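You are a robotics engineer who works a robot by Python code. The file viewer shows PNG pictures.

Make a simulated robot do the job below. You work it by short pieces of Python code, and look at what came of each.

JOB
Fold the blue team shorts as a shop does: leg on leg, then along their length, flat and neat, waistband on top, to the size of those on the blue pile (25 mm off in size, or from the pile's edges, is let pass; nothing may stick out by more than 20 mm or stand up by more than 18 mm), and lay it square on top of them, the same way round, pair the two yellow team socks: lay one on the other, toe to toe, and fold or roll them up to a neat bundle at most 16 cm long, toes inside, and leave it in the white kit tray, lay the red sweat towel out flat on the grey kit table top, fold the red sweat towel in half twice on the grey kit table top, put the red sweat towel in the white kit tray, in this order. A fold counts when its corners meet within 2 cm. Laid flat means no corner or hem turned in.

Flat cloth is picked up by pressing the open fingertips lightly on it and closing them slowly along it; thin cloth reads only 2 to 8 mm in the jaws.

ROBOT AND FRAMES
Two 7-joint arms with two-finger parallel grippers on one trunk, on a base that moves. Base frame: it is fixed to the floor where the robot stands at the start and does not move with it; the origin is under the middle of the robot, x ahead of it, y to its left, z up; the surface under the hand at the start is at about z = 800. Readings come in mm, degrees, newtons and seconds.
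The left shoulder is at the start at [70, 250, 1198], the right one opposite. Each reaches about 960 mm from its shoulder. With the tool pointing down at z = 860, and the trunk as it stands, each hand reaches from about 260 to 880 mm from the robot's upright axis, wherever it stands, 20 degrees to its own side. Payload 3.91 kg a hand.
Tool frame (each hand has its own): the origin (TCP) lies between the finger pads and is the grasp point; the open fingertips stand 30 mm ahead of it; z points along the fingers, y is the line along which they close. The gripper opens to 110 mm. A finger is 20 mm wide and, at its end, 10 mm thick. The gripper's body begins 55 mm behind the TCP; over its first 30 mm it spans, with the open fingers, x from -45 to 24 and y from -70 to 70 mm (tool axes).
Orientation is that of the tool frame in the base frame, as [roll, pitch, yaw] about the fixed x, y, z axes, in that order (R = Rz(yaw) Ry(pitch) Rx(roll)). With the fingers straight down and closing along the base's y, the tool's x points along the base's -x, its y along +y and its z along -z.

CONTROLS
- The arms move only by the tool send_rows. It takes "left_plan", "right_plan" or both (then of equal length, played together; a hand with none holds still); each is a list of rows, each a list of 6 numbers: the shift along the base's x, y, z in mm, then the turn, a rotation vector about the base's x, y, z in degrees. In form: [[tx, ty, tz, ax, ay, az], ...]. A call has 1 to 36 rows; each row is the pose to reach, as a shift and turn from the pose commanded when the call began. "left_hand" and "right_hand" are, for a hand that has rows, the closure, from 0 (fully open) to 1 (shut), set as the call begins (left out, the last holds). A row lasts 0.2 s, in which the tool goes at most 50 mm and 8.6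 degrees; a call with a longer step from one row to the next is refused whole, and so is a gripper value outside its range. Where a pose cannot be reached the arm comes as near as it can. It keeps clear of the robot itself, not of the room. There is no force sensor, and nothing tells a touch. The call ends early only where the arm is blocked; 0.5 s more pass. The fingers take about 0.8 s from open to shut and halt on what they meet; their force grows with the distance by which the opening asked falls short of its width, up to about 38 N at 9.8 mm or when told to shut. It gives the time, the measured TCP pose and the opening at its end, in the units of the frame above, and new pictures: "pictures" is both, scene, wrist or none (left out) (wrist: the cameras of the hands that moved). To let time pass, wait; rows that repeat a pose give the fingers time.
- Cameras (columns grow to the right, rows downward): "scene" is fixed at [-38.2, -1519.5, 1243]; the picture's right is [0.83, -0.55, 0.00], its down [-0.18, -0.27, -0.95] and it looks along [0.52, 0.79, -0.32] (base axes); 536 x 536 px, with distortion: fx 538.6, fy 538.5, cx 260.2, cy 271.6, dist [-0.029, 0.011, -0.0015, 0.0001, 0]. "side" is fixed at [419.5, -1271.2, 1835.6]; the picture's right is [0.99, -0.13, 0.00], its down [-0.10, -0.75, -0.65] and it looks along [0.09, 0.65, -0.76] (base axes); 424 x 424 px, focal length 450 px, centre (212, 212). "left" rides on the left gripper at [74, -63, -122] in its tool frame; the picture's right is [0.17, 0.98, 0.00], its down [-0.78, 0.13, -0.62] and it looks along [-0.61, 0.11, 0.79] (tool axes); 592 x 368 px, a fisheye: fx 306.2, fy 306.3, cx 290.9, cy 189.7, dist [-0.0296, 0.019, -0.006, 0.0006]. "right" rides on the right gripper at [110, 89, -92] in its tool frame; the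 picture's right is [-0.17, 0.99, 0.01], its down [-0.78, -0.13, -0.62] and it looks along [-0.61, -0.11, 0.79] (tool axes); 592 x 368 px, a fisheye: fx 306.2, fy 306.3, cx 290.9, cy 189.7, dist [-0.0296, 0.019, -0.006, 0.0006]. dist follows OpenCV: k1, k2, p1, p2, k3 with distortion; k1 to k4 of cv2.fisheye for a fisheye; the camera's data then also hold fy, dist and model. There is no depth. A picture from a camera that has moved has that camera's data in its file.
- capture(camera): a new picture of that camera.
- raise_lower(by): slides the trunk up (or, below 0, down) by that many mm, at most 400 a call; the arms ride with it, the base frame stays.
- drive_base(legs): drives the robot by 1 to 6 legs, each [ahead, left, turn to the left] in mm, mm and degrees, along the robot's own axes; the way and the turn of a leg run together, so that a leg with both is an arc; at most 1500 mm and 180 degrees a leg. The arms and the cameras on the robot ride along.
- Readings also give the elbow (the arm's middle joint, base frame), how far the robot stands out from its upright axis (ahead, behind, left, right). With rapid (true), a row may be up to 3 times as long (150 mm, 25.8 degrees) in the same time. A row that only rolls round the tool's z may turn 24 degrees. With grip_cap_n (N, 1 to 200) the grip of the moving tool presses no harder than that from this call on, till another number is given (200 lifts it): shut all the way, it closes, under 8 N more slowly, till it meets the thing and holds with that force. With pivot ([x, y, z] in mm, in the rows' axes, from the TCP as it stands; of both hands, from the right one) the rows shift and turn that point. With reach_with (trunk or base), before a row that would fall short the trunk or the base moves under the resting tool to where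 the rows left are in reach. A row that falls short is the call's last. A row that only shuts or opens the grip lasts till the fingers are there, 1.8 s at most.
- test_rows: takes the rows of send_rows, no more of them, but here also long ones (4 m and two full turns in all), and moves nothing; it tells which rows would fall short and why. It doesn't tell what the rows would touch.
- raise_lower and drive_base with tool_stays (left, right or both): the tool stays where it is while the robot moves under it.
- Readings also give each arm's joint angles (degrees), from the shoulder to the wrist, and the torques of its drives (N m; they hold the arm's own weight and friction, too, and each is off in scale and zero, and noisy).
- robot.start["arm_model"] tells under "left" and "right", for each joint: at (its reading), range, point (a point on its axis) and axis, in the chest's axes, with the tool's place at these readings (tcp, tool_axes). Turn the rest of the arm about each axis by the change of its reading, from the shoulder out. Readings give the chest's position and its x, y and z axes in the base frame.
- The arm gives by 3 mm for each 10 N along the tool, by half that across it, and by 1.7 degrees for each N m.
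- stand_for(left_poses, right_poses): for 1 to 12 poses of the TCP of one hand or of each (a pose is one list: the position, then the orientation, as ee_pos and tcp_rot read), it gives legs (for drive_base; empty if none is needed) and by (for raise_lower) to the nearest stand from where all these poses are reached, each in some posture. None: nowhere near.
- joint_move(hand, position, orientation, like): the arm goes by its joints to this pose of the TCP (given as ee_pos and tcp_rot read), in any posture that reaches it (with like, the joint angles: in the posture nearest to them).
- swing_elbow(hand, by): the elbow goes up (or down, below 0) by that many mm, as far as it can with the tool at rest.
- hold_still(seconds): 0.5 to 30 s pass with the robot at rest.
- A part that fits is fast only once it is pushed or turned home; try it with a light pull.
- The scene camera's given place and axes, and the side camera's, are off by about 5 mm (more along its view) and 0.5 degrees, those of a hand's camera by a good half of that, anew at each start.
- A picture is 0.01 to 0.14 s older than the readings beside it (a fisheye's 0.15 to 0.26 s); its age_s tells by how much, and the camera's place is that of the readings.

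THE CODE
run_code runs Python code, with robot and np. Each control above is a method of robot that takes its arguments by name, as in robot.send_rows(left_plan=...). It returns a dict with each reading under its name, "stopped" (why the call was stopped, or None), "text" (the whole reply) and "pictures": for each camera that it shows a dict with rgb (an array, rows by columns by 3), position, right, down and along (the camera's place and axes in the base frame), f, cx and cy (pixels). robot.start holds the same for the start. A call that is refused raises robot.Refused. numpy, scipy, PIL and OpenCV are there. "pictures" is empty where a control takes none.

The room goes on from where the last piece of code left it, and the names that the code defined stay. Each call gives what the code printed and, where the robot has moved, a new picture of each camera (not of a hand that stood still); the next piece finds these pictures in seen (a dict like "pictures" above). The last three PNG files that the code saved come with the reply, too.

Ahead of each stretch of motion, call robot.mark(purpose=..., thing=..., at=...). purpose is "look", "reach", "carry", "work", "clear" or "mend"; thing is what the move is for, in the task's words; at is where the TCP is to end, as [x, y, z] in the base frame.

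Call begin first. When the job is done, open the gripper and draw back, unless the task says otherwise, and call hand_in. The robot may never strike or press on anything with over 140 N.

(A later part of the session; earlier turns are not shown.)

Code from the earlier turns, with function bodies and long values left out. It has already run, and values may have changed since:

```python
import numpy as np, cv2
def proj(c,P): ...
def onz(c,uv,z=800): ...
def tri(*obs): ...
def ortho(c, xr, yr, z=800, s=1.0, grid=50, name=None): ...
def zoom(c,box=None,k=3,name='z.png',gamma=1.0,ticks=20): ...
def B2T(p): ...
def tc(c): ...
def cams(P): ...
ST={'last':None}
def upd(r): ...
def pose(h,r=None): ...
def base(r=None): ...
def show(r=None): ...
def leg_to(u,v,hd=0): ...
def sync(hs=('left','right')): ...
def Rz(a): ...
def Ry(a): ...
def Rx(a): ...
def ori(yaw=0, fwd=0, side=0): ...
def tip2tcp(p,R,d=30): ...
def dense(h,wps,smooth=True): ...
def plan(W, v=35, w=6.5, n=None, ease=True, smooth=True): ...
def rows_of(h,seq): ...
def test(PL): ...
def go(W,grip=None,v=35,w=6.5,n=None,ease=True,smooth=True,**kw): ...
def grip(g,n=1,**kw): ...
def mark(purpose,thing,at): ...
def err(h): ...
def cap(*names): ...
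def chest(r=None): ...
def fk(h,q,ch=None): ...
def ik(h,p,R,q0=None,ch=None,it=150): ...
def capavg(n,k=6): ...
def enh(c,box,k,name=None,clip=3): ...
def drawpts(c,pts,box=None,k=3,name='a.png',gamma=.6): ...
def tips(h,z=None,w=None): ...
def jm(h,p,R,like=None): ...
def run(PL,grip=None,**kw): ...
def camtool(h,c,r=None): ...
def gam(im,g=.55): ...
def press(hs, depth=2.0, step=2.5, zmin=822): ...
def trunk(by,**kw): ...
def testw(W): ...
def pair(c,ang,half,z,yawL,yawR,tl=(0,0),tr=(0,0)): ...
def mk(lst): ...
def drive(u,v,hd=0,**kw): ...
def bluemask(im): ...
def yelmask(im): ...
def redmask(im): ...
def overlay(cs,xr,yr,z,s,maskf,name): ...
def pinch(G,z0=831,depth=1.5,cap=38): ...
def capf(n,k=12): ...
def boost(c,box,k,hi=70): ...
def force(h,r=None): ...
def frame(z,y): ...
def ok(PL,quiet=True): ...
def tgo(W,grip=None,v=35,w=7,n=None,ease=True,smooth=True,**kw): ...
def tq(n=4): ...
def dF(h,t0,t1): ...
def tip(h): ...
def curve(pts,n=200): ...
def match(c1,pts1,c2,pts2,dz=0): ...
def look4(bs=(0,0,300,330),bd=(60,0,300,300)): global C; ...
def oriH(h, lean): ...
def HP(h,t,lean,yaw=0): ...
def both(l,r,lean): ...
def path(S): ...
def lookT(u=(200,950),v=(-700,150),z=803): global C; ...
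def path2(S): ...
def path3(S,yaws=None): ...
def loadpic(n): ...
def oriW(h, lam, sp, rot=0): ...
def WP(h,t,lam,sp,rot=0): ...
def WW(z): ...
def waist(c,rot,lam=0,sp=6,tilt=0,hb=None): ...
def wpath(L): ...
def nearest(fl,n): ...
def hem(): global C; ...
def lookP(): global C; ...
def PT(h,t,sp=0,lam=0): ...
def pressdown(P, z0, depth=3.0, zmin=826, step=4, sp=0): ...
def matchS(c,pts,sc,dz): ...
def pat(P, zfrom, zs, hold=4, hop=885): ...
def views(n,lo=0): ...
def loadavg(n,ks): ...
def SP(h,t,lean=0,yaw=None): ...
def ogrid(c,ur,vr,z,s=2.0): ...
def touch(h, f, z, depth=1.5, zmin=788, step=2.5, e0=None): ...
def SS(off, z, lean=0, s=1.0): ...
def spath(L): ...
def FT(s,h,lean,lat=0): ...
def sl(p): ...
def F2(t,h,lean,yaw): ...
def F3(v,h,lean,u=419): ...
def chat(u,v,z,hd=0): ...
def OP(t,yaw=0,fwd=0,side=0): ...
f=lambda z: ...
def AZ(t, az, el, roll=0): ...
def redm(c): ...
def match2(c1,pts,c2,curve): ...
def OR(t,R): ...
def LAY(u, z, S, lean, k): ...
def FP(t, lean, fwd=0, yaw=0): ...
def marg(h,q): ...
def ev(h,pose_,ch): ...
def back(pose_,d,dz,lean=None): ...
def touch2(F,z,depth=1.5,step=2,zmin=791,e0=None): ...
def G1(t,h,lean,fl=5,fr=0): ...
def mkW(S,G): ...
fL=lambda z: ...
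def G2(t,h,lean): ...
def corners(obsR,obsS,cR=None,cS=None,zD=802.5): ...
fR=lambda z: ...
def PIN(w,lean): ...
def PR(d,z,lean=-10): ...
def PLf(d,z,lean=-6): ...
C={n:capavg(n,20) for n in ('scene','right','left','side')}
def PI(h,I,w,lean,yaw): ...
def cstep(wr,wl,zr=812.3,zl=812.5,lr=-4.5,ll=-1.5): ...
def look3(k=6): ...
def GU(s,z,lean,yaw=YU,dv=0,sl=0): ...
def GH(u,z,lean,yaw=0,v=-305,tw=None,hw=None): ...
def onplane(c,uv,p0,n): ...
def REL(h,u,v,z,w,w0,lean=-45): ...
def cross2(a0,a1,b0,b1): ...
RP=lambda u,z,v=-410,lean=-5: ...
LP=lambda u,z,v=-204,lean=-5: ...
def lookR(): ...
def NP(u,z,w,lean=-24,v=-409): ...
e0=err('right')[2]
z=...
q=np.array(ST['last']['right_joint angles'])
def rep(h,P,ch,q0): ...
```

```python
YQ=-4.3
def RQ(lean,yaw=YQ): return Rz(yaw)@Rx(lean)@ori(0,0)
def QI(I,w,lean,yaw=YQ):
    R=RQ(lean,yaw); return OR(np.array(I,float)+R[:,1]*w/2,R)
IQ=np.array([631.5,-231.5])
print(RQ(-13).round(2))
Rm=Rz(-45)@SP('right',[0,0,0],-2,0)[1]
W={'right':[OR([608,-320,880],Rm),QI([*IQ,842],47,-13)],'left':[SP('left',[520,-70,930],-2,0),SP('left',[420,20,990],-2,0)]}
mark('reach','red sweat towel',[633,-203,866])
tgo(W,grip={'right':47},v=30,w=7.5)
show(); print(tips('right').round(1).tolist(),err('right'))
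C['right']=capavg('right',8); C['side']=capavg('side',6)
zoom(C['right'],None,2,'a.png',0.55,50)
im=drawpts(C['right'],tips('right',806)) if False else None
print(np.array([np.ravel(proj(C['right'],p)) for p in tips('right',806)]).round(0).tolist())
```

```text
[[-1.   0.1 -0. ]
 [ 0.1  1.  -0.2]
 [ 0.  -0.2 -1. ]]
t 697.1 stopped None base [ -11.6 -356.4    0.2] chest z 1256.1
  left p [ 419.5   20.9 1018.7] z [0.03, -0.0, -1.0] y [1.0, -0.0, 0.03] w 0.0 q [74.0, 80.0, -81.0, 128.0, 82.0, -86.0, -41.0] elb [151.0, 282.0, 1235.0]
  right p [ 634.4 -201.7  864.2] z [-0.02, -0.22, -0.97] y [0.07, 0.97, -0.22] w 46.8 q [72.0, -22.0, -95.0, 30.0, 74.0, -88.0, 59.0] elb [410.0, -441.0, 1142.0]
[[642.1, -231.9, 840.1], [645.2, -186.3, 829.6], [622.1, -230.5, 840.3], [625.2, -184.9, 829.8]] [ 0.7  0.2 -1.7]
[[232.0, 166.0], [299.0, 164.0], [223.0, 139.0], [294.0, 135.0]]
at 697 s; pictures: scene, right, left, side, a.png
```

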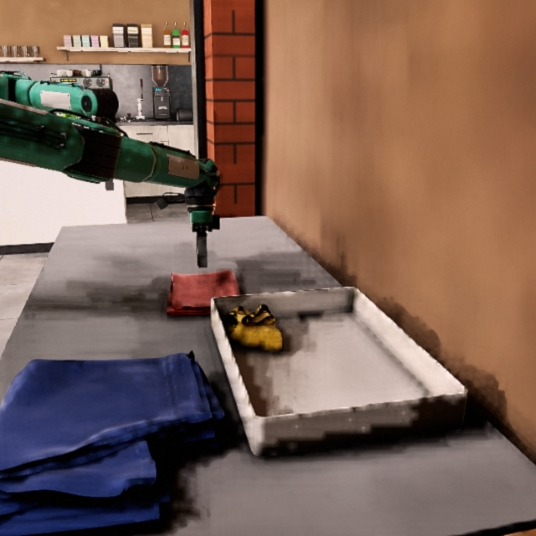

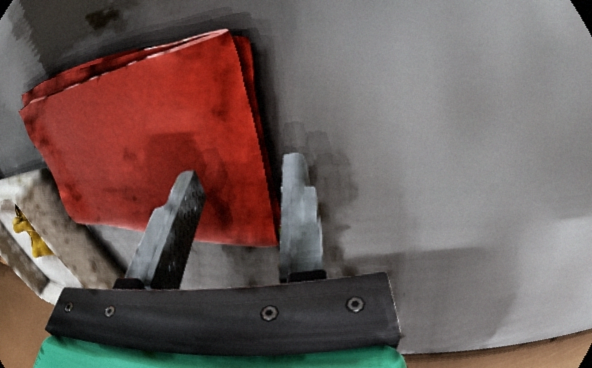

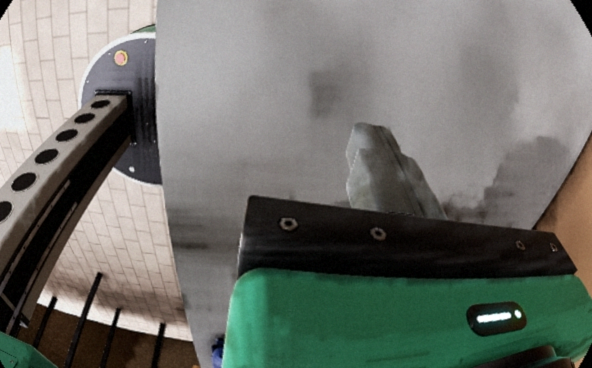

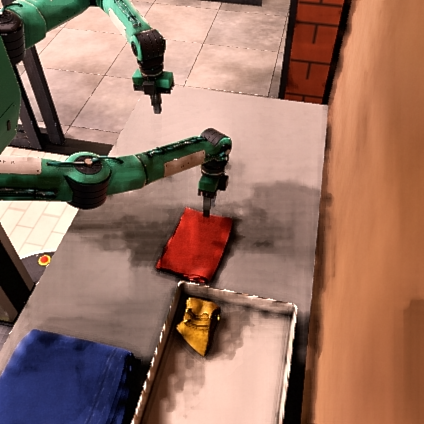

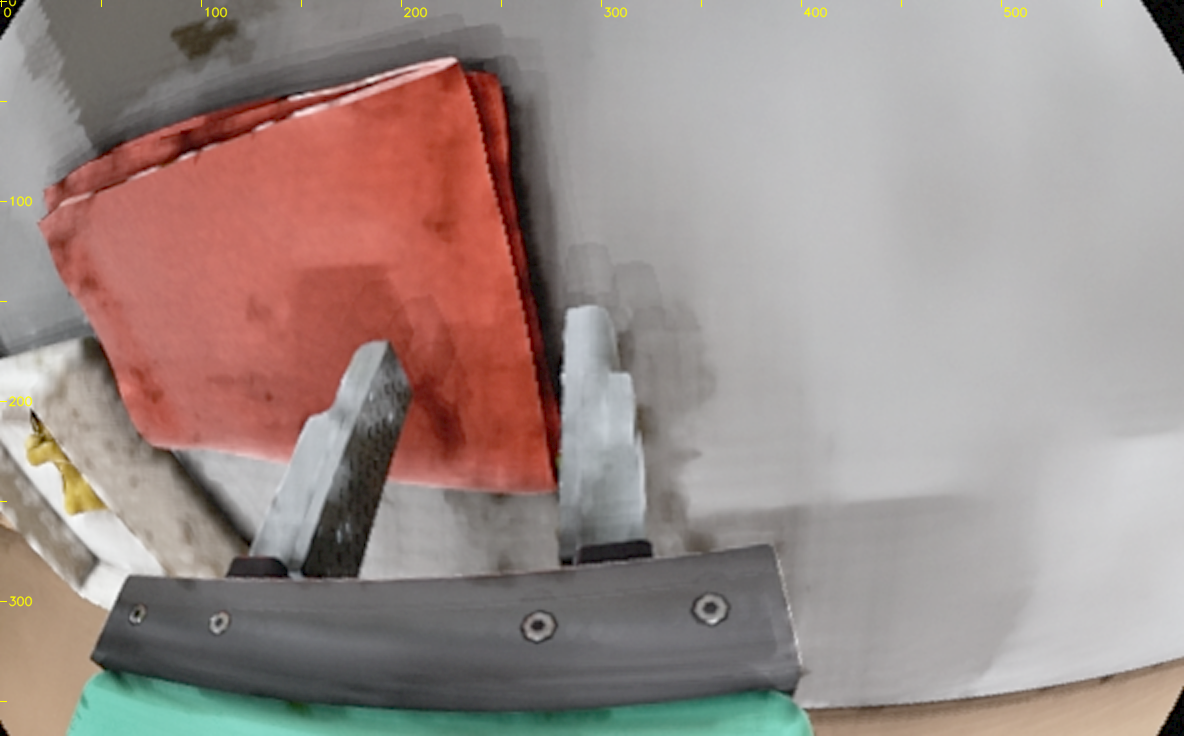

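```python
for uv,z in (((249,38),803),((257,100),803),((268,155),803),((278,205),803),((229,31),814),((250,105),814),((263,160),814),((277,246),814),((19,111),814),((22,94),806)): print(uv,np.ravel(onz(C['right'],uv,z)).round(1))
```

```text
(249, 38) [ 565.6 -195.5  803. ]
(257, 100) [ 601.6 -201.6  803. ]
(268, 155) [ 638.6 -205.7  803. ]
(278, 205) [ 679.8 -210.5  803. ]
(229, 31) [ 558.1 -200.1  814. ]
(250, 105) [ 600.  -201.5  814. ]
(263, 160) [ 635.3 -204.6  814. ]
(277, 246) [ 710.9 -217.1  814. ]
(19, 111) [ 543.2 -445.4  814. ]
(22, 94) [ 530.1 -437.8  806. ]
at 697 s; pictures: none, as the robot has not moved
```

```python
YQ=-6.5; IQ=np.array([630,-241.5])
Fq=lambda z,w=46,lean=-13: QI([*IQ,z],w,lean,YQ)
mark('reach','red sweat towel',[633,-212,836])
tgo({'right':[Fq(830),Fq(819)]},v=9)
e0=err('right')[2]; print(e0)
zq=touch('right',Fq,815.5,depth=1.4,zmin=806,step=1.5,e0=e0)
print(tips('right').round(1).tolist()); show()
C['right']=capavg('right',8); C['side']=capavg('side',6)
zoom(C['right'],(150,20,390,270),4,'a.png',0.55,20)
zoom(C['side'],(170,185,250,250),12,'b.png',0.7,10)
```

```text
-1.0572276936482012
right z cmd 811.0 give 1.8
[[640.4, -243.5, 812.0], [645.3, -198.3, 801.2], [620.6, -241.4, 812.0], [625.5, -196.1, 801.2]]
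t 701.0 stopped None base [ -11.6 -356.4    0.2] chest z 1256.0
  left p [ 419.1   20.9 1018.9] z [0.03, -0.0, -1.0] y [1.0, -0.0, 0.03] w 0.0 q [74.0, 80.0, -81.0, 128.0, 82.0, -86.0, -41.0] elb [152.0, 282.0, 1235.0]
  right p [ 633.7 -213.   835.8] z [-0.03, -0.23, -0.97] y [0.1, 0.97, -0.23] w 46.8 q [69.0, -22.0, -96.0, 28.0, 72.0, -86.0, 60.0] elb [403.0, -441.0, 1127.0]
at 701 s; pictures: scene, right, side, a.png, b.png
```

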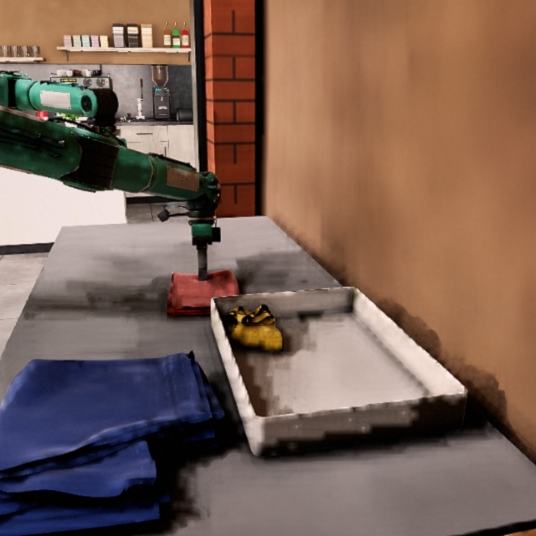

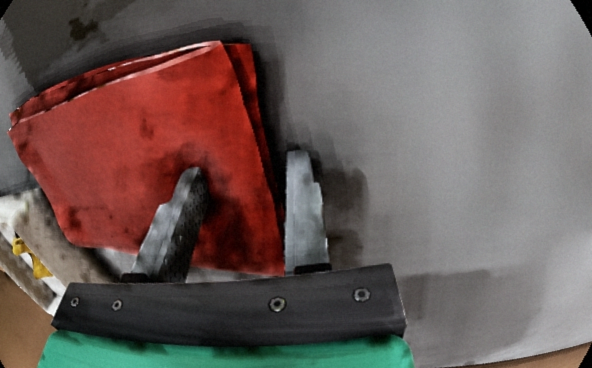

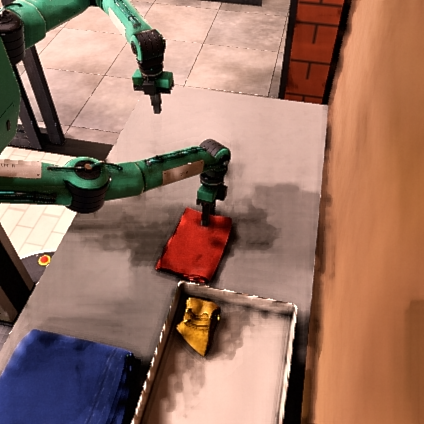

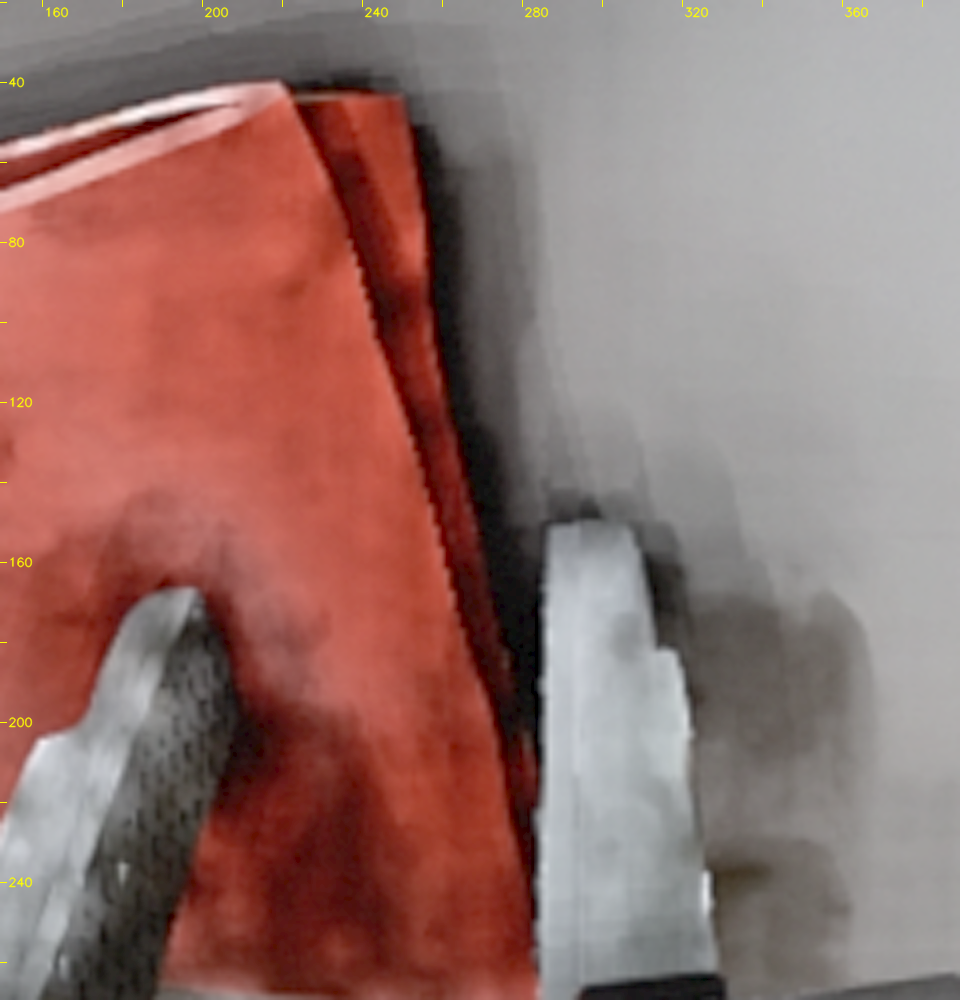

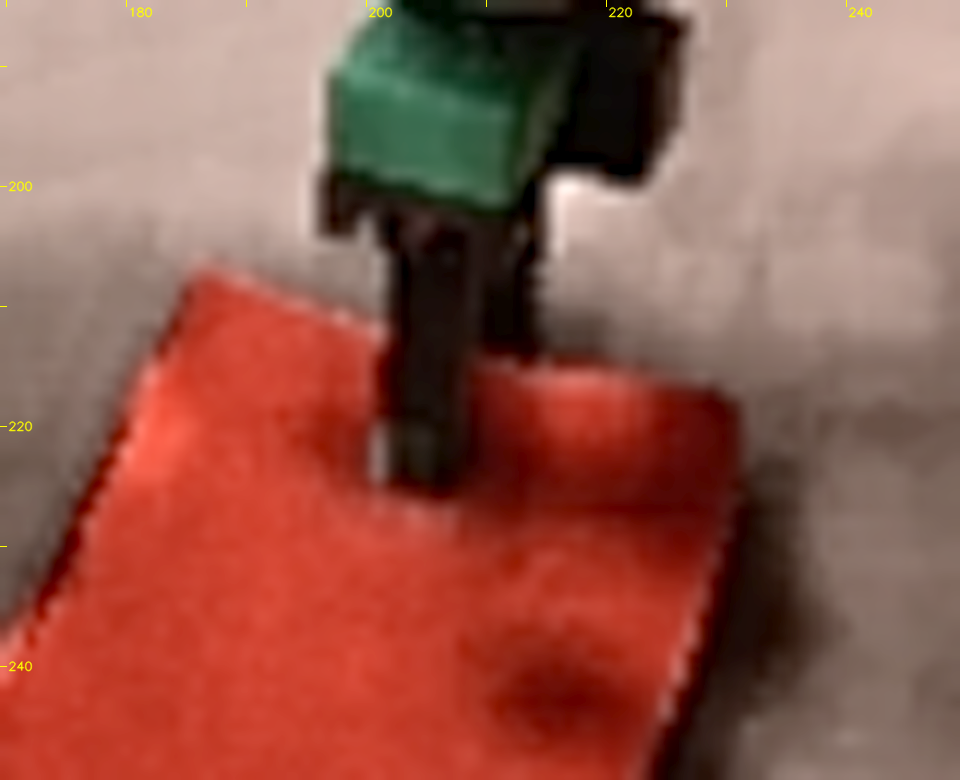

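```python
for w in (37,28):
    run({'right':[Fq(811.3,w)]},grip={'right':w})
print(err('right'),ST['last']['right_gripper_width'],tips('right').round(1).tolist())
C['right']=capavg('right',8); C['side']=capavg('side',6)
zoom(C['right'],(150,20,390,270),4,'a.png',0.55,20)
zoom(C['side'],(170,185,250,250),12,'b.png',0.7,10)
```

```text
[ 0.2 -0.3  0.1] 27.3 [[640.1, -242.7, 811.4], [642.9, -216.3, 805.1], [620.2, -240.6, 811.6], [623.0, -214.2, 805.2]]
at 703 s; pictures: scene, right, side, a.png, b.png
```

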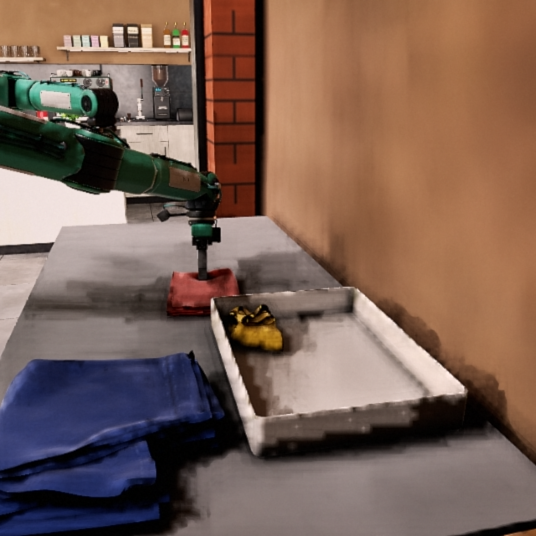

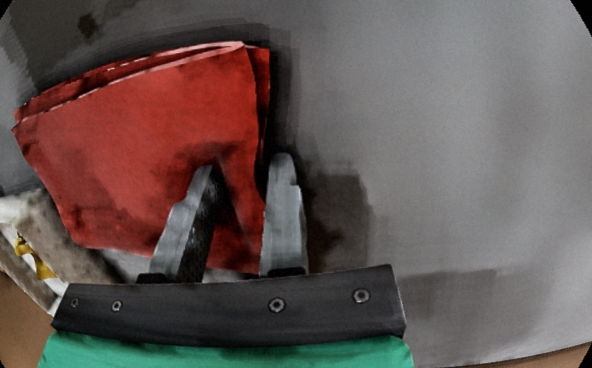

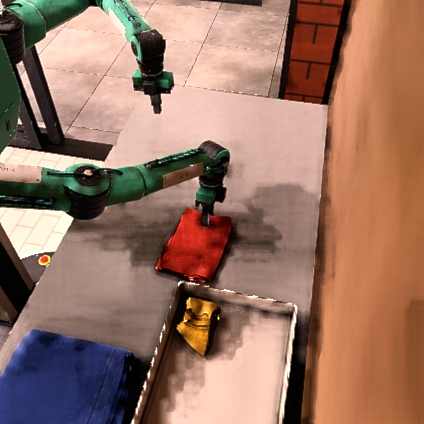

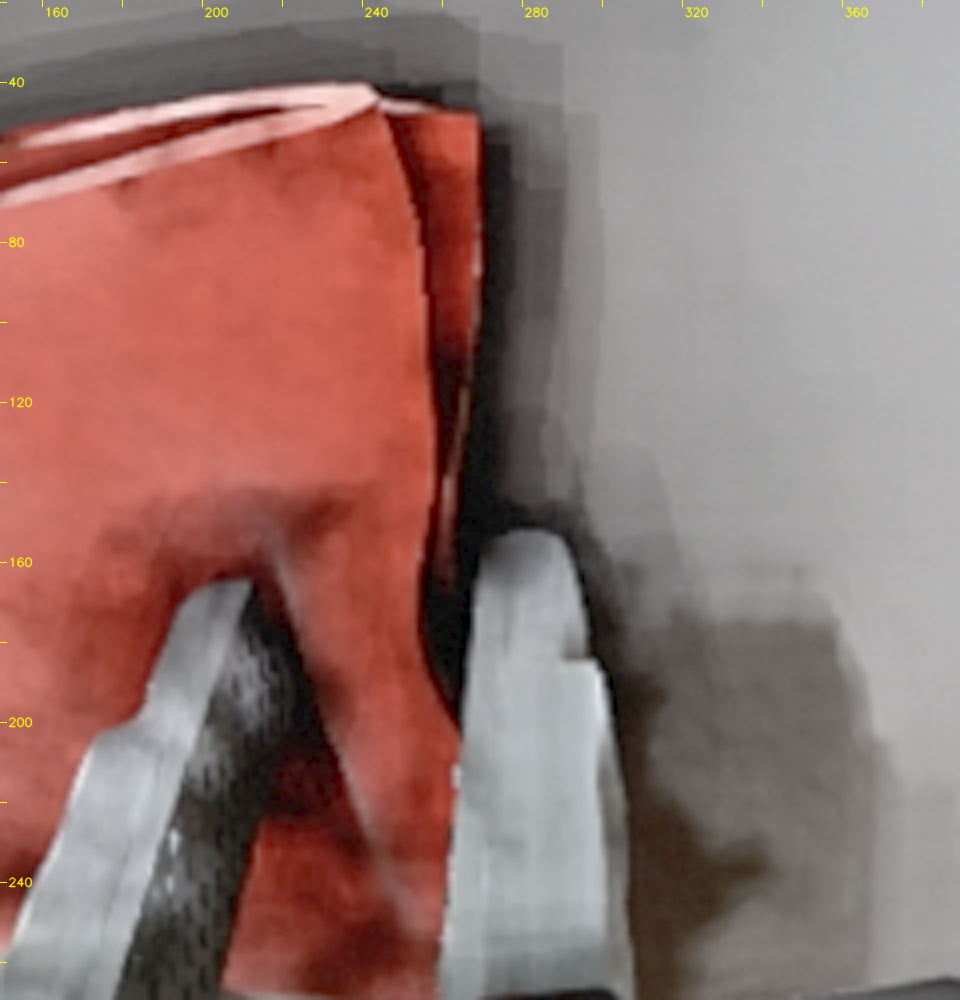

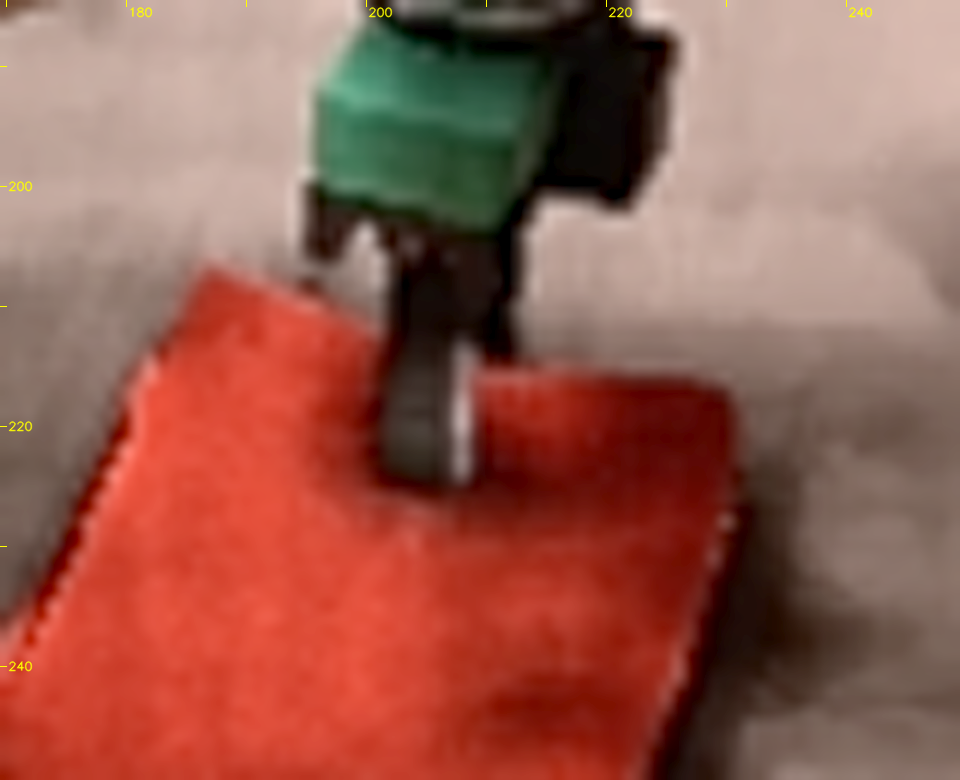

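```python
run({'right':[Fq(811.3,21,-12)]},grip={'right':21})
run({'right':[Fq(811.6,15,-10)]*3},grip={'right':0},grip_cap_n=10)
print(ST['last']['right_gripper_width'],err('right'))
tq=tip('right').copy(); print(tq)
dQ=Rz(YQ)@np.array([0,-1.,0])
def QP(s,z,lean,yaw=YQ):
    p=tq+dQ*s; return OR([p[0],p[1],z],RQ(lean,yaw))
mark('carry','red sweat towel',[625,-275,900])
tgo({'right':[QP(6,828,-9),QP(36,868,-6)]},v=14)
show()
C['right']=capavg('right',8); C['side']=capavg('side',6); C['scene']=capavg('scene',8)
zoom(C['right'],(0,10,390,290),3,'a.png',0.55,20)
zoom(C['side'],(140,175,250,295),8,'b.png',0.7,10)
zoom(C['scene'],(150,230,260,330),9,'c.png',0.6,10)
```

```text
17.6 [ 0.8 -0.4 -0.3]
[ 630.8 -234.2  810.3]
t 706.2 stopped None base [ -11.6 -356.4    0.2] chest z 1256.8
  left p [ 419.3   20.3 1018.6] z [0.03, -0.0, -1.0] y [1.0, -0.0, 0.03] w 0.0 q [74.0, 80.0, -81.0, 128.0, 82.0, -85.0, -41.0] elb [150.0, 283.0, 1236.0]
  right p [ 627.  -267.6  896.5] z [-0.02, -0.1, -0.99] y [0.1, 0.99, -0.11] w 14.0 q [74.0, -3.0, -92.0, 59.0, 75.0, -87.0, 70.0] elb [447.0, -568.0, 1148.0]
at 706 s; pictures: scene, right, side, a.png, b.png, c.png
```

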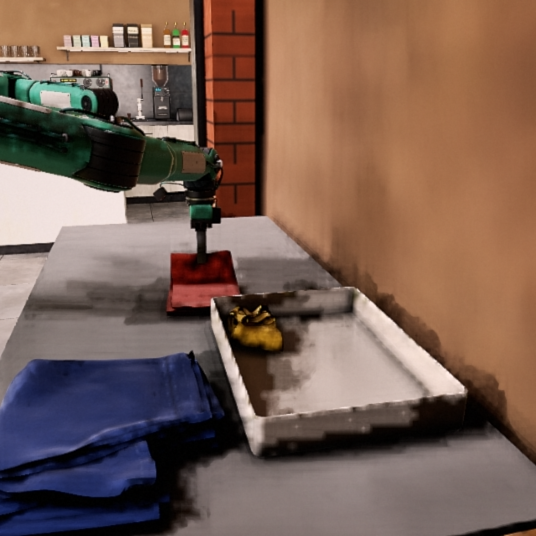

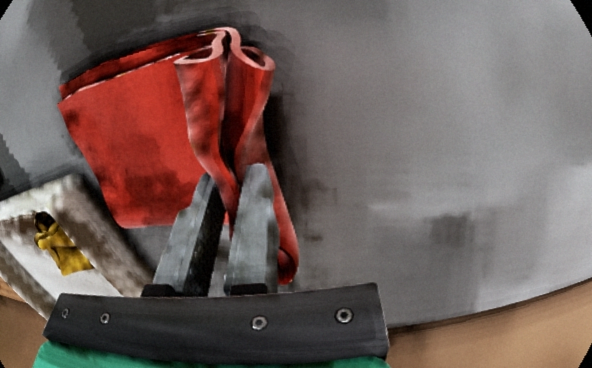

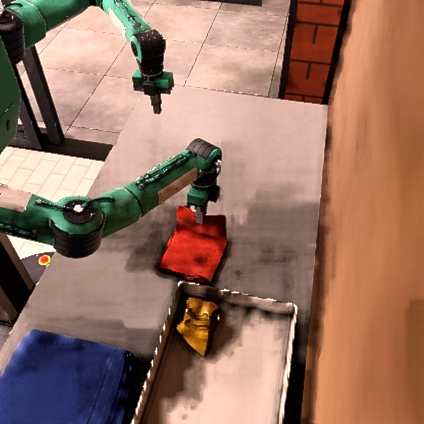

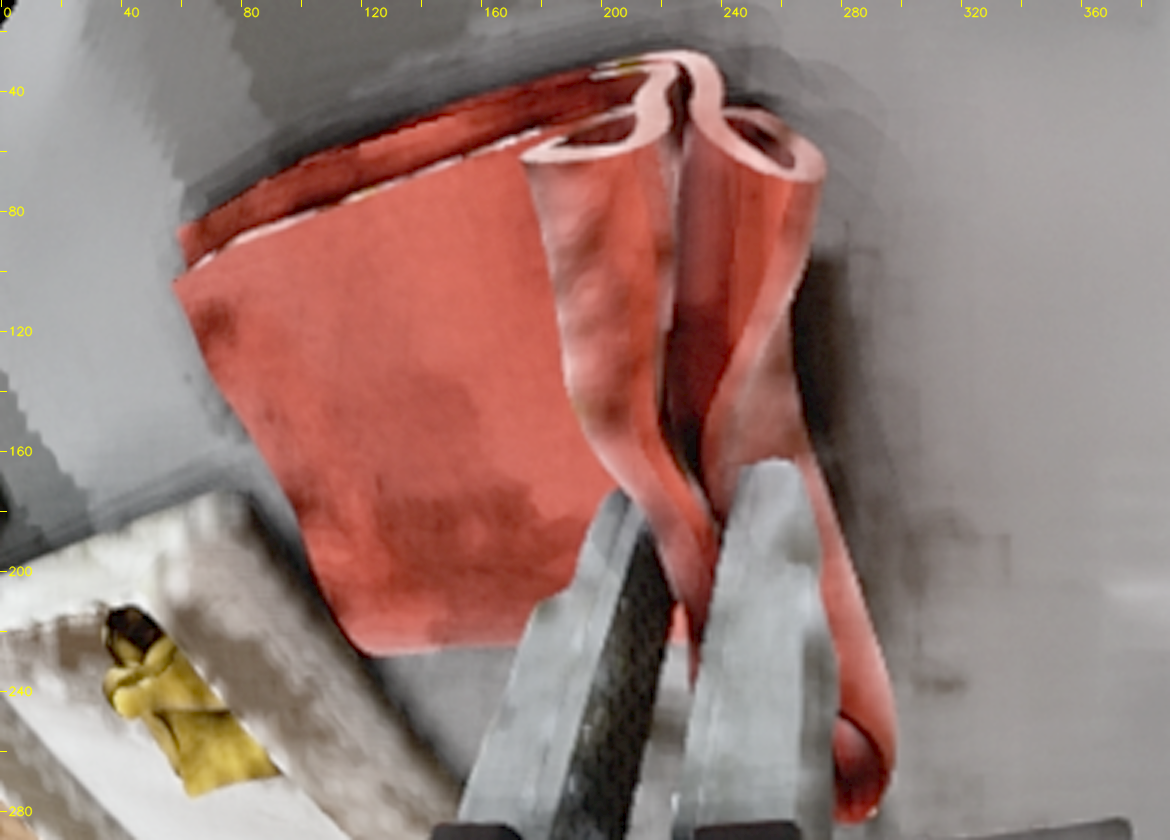

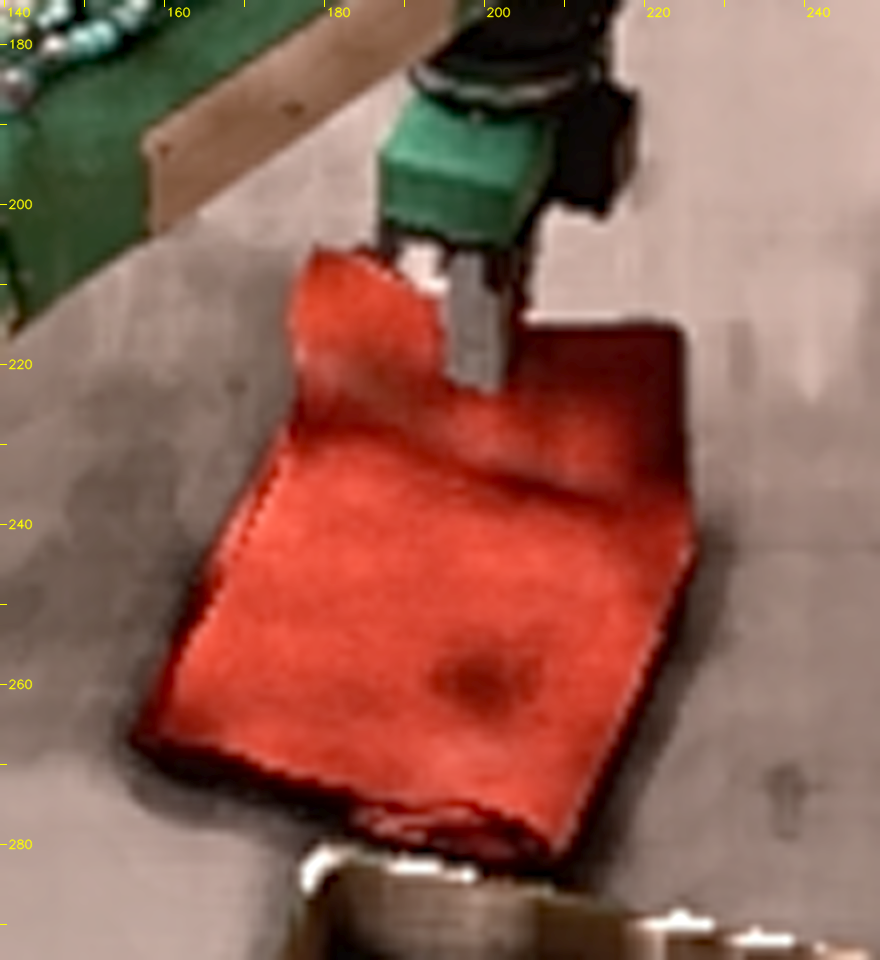

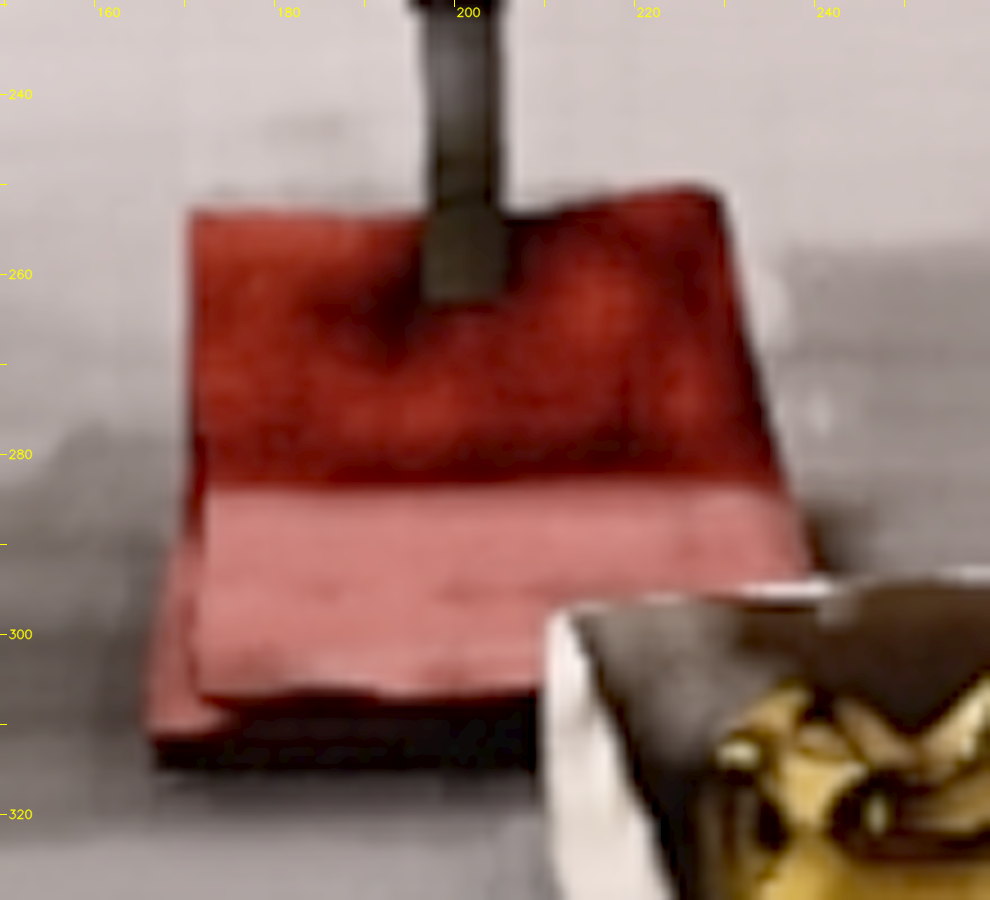

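```python
mark('carry','red sweat towel',[615,-410,1125])
tgo({'right':[QP(92,926,-4),QP(148,988,-2),QP(172,1040,0),QP(178,1096,0)]},v=20)
show()
C['right']=capavg('right',8); C['side']=capavg('side',6); C['scene']=capavg('scene',8)
zoom(C['right'],(90,0,390,290),3,'a.png',0.55,20)
zoom(C['side'],(130,140,250,295),6,'b.png',0.7,10)
zoom(C['scene'],(140,150,260,320),6,'c.png',0.6,10)
```

```text
t 709.8 stopped None base [ -11.6 -356.4    0.2] chest z 1257.1
  left p [ 419.3   20.6 1018.3] z [0.03, -0.0, -1.0] y [1.0, -0.0, 0.03] w 0.0 q [75.0, 80.0, -82.0, 128.0, 82.0, -85.0, -41.0] elb [150.0, 283.0, 1237.0]
  right p [ 610.7 -411.2 1124.1] z [-0.01, -0.0, -1.0] y [0.11, 0.99, -0.0] w 14.0 q [89.0, 22.0, -80.0, 88.0, 89.0, -100.0, 73.0] elb [441.0, -739.0, 1256.0]
at 710 s; pictures: scene, right, side, a.png, b.png, c.png
```

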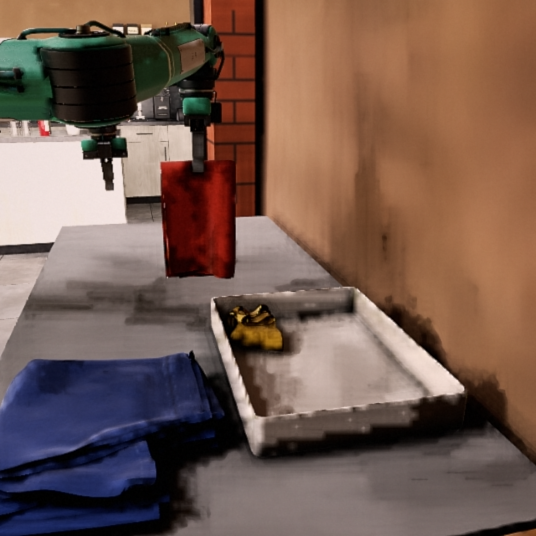

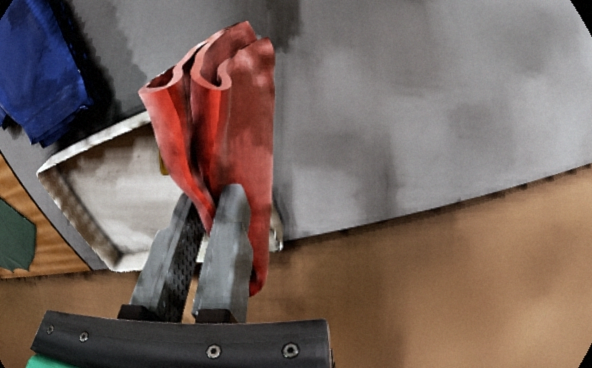

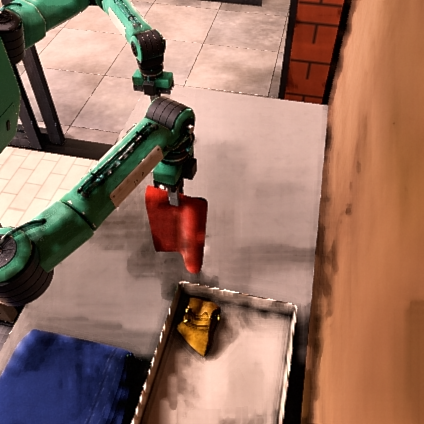

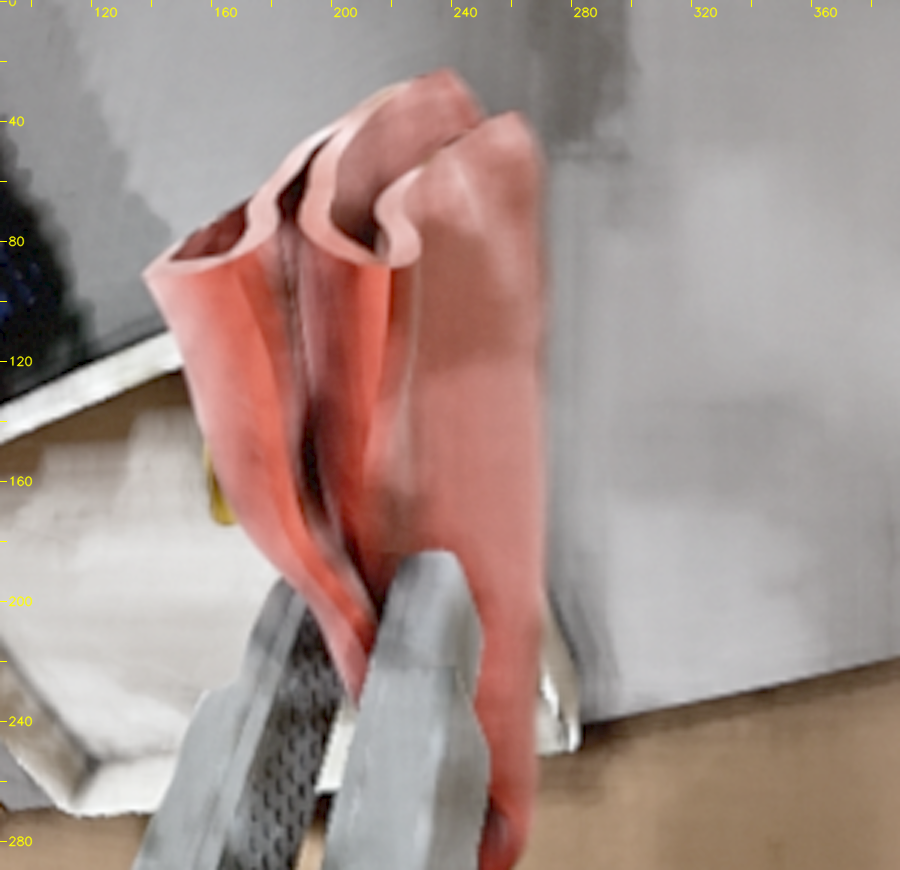

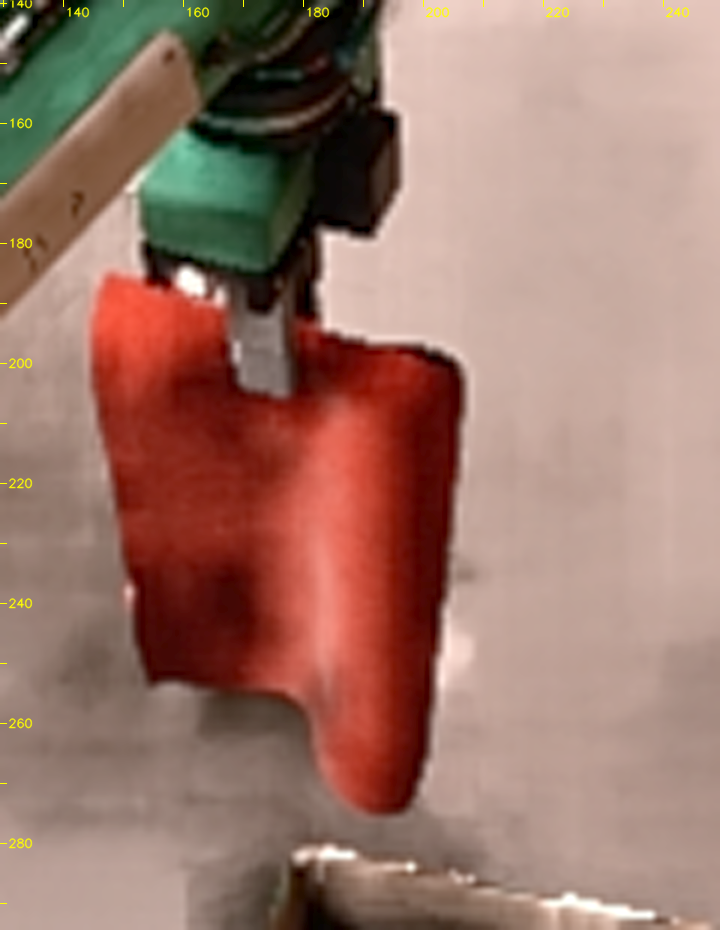

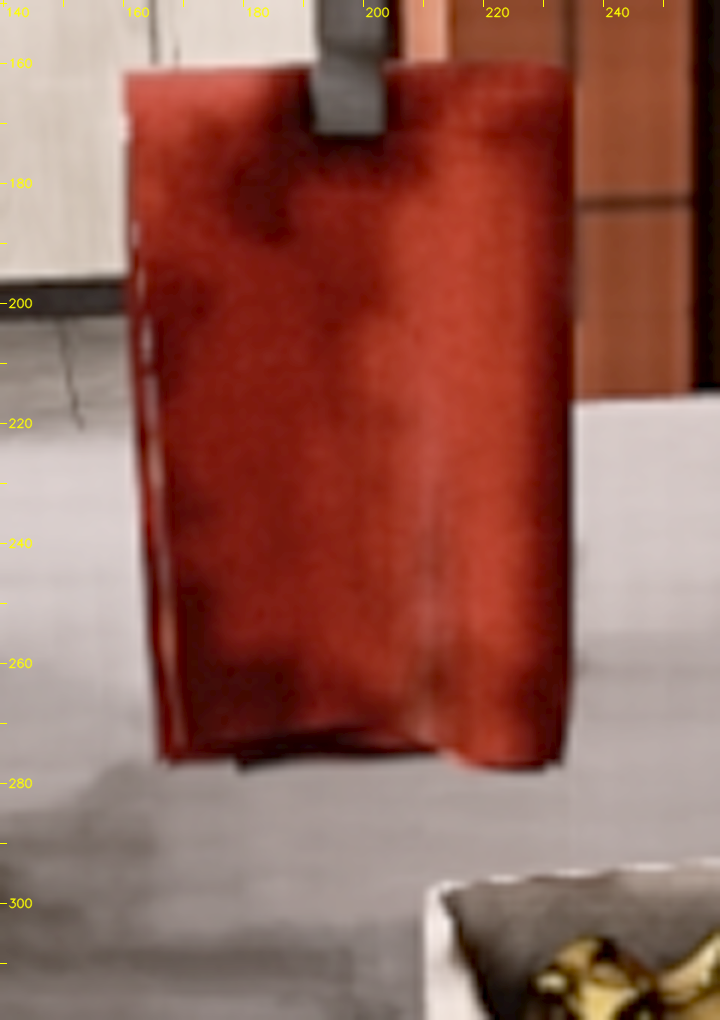

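```python
offS=np.array([0.4,-6.5])
for nm,a,b in (('A',(238,23),(166.5,277)),('D',(262,37),(179,277.5))):
    print(nm,tri((C['right'],a),(C['scene'],tuple(np.array(b)-offS))))
for nm,a,b in (('Ccorner',(154,253),(169,276)),('bulge',(192,275),(224,277.5)),('bend',(179,256),(210,274)),('finger',(173,205),(197.5,172))):
    print(nm,tri((C['side'],a),(C['scene'],tuple(np.array(b)-offS))))
print(tips('right').round(1))
```

```text
A (array([ 537.9, -410. ,  875.2]), [0.9, 0.9])
D (array([ 563.7, -391.2,  865.3]), [1.1, 1.1])
Ccorner (array([ 540.7, -419.6,  881.7]), [2.9, 2.9])
bulge (array([ 648.7, -460.9,  882.5]), [1.9, 1.9])
bend (array([ 614.7, -419.8,  883.4]), [11.2, 11.2])
finger (array([ 605.2, -419.1, 1084.8]), [2.6, 2.6])
[[ 619.7 -419.3 1094.1]
 [ 621.2 -405.4 1094. ]
 [ 599.8 -417.1 1094.2]
 [ 601.4 -403.2 1094.1]]
at 710 s; pictures: none, as the robot has not moved
```

```python
YR=-2.2
def TP(u,v,z,lean=0,yaw=None): return OR([u,v,z],RQ(lean,YR if yaw is None else yaw))
mark('carry','red sweat towel',[813,-825,1090])
tgo({'right':[TP(620,-420,1134)]},v=20)
r=drive(25,-560,0); show()
t=tip('right'); print(t)
tgo({'right':[TP(730,-720,1132),TP(800,-812,1105),TP(810,-825,1062)]},v=24)
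show()
C['right']=capavg('right',8); C['side']=capavg('side',6); C['scene']=capavg('scene',8)
zoom(C['right'],None,2,'a.png',0.6,50)
zoom(C['scene'],(260,160,490,470),3,'c.png',0.7,20)
```

```text
t 713.9 stopped None base [  27.7 -552.7    0. ] chest z 1257.3
  left p [ 455.4 -177.1 1018.9] z [0.03, 0.0, -1.0] y [1.0, -0.0, 0.03] w 0.0 q [75.0, 80.0, -82.0, 128.0, 82.0, -85.0, -41.0] elb [186.0, 86.0, 1237.0]
  right p [ 657.8 -617.4 1162. ] z [-0.01, 0.0, -1.0] y [0.03, 1.0, -0.0] w 14.0 q [92.0, 22.0, -78.0, 86.0, 91.0, -103.0, 66.0] elb [479.0, -934.0, 1273.0]
[ 657.5 -617.4 1132. ]
t 717.3 stopped None base [  27.6 -552.5    0. ] chest z 1260.4
  left p [ 455.2 -175.9 1018.7] z [0.03, 0.0, -1.0] y [1.0, 0.0, 0.03] w 0.0 q [75.0, 80.0, -83.0, 128.0, 82.0, -85.0, -41.0] elb [186.0, 86.0, 1240.0]
  right p [ 809.8 -823.9 1091.4] z [-0.0, -0.01, -1.0] y [0.04, 1.0, -0.01] w 14.0 q [87.0, 27.0, -79.0, 54.0, 82.0, -96.0, 28.0] elb [466.0, -968.0, 1247.0]
at 718 s; pictures: scene, right, left, side, a.png, c.png
```

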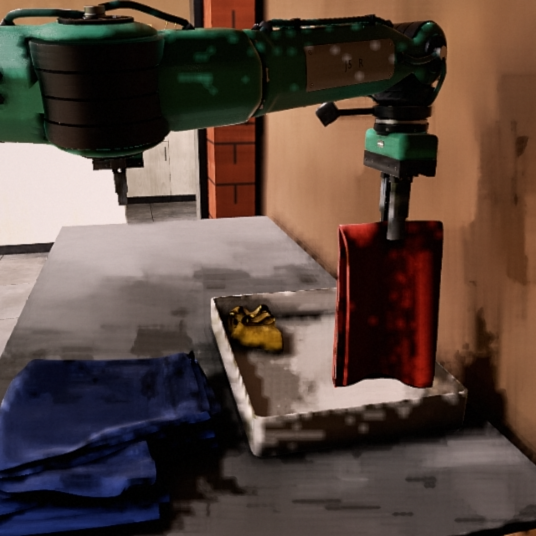

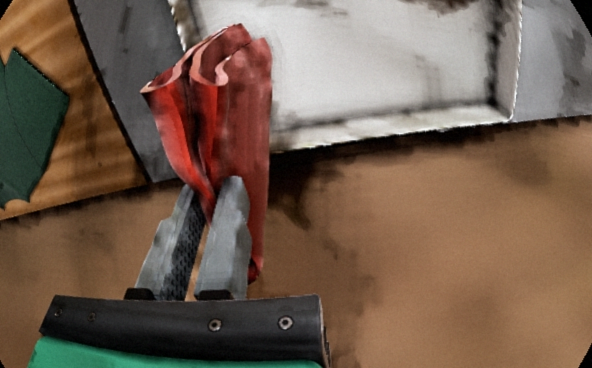

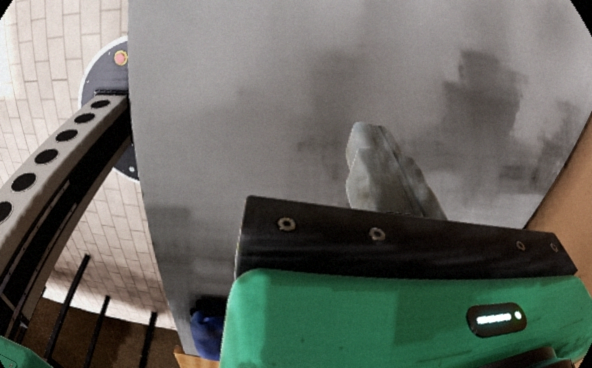

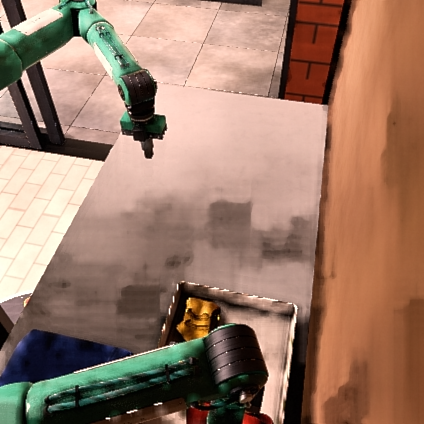

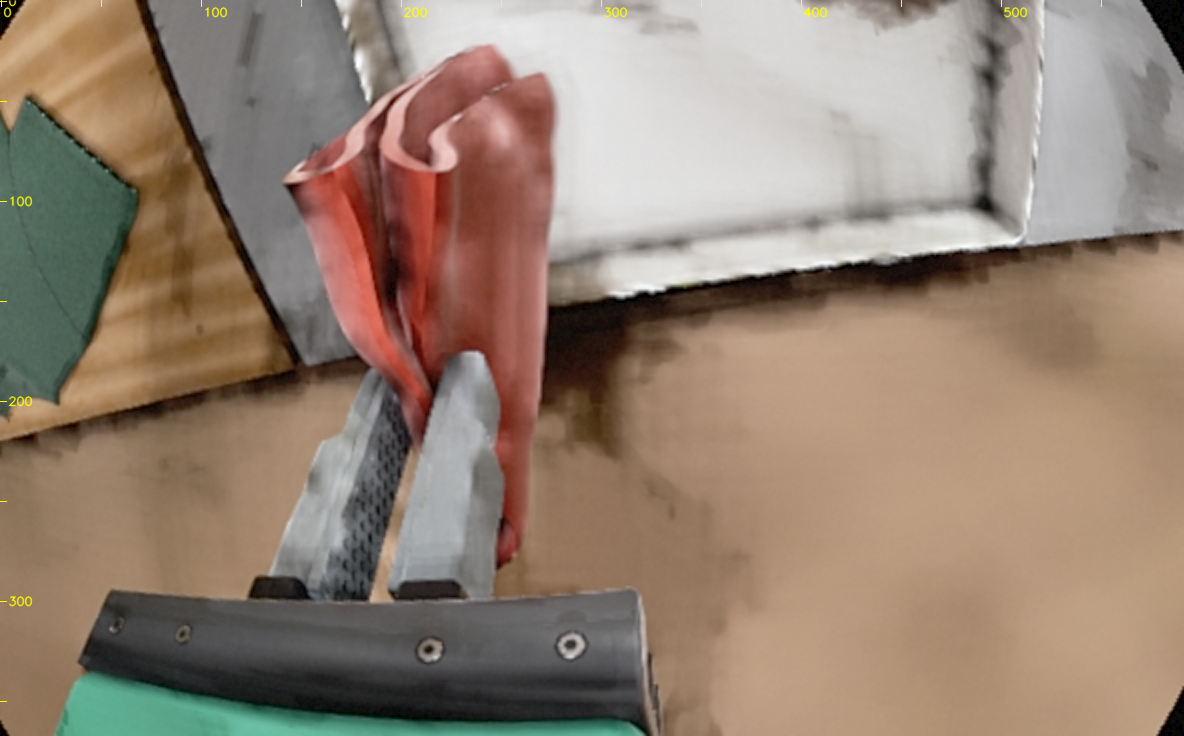

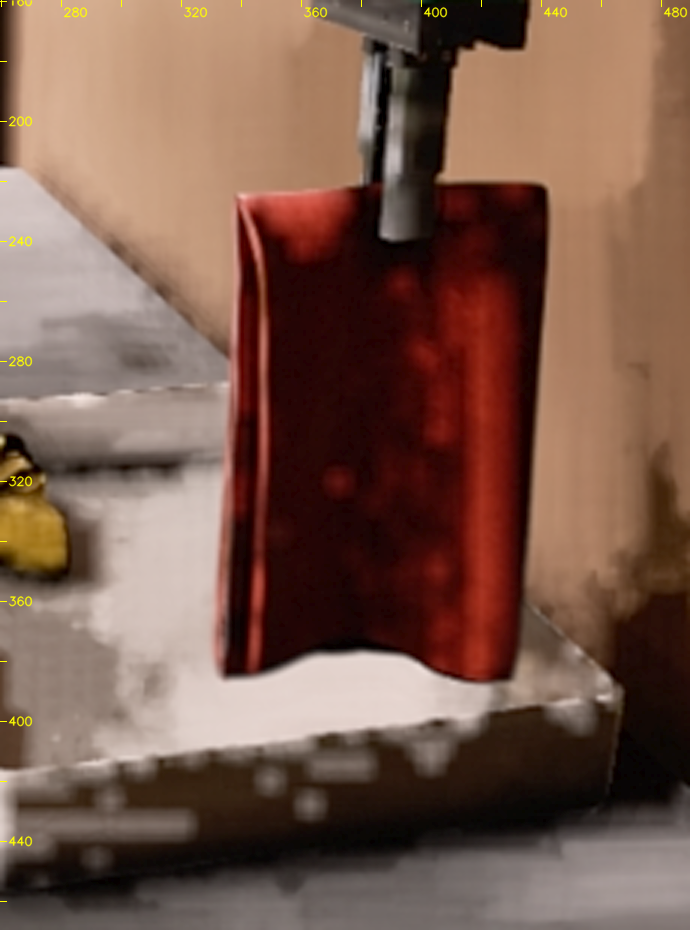

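```python
for nm,uv,z in (('far floor',(290,124),804),('far floor',(400,110),804),('floor corner',(490,103),804),('far rim',(300,149),862),('rim corner',(510,121),862),('right floor',(197,10),804),('right floor',(205,38),804),('right rim',(173,20),862),('left floor',(492,30),804)): print(nm,np.ravel(onz(C['right'],uv,z)).round(1))
zoom(C['scene'],(320,340,445,410),8,'c.png',0.45,10)
print(np.ravel(proj(C['scene'],tips('right').mean(0))))
```

```text
far floor [ 896.8 -801.9  804. ]
far floor [ 902.4 -641.6  804. ]
floor corner [ 907.4 -483.4  804. ]
far rim [ 906.5 -790.6  862. ]
rim corner [ 910.1 -482.5  862. ]
right floor [ 707.8 -881.2  804. ]
right floor [ 747.7 -881.9  804. ]
right rim [ 710.  -893.2  862. ]
left floor [ 789.3 -486.   804. ]
[392.1 238.2]
at 718 s; pictures: c.png
```

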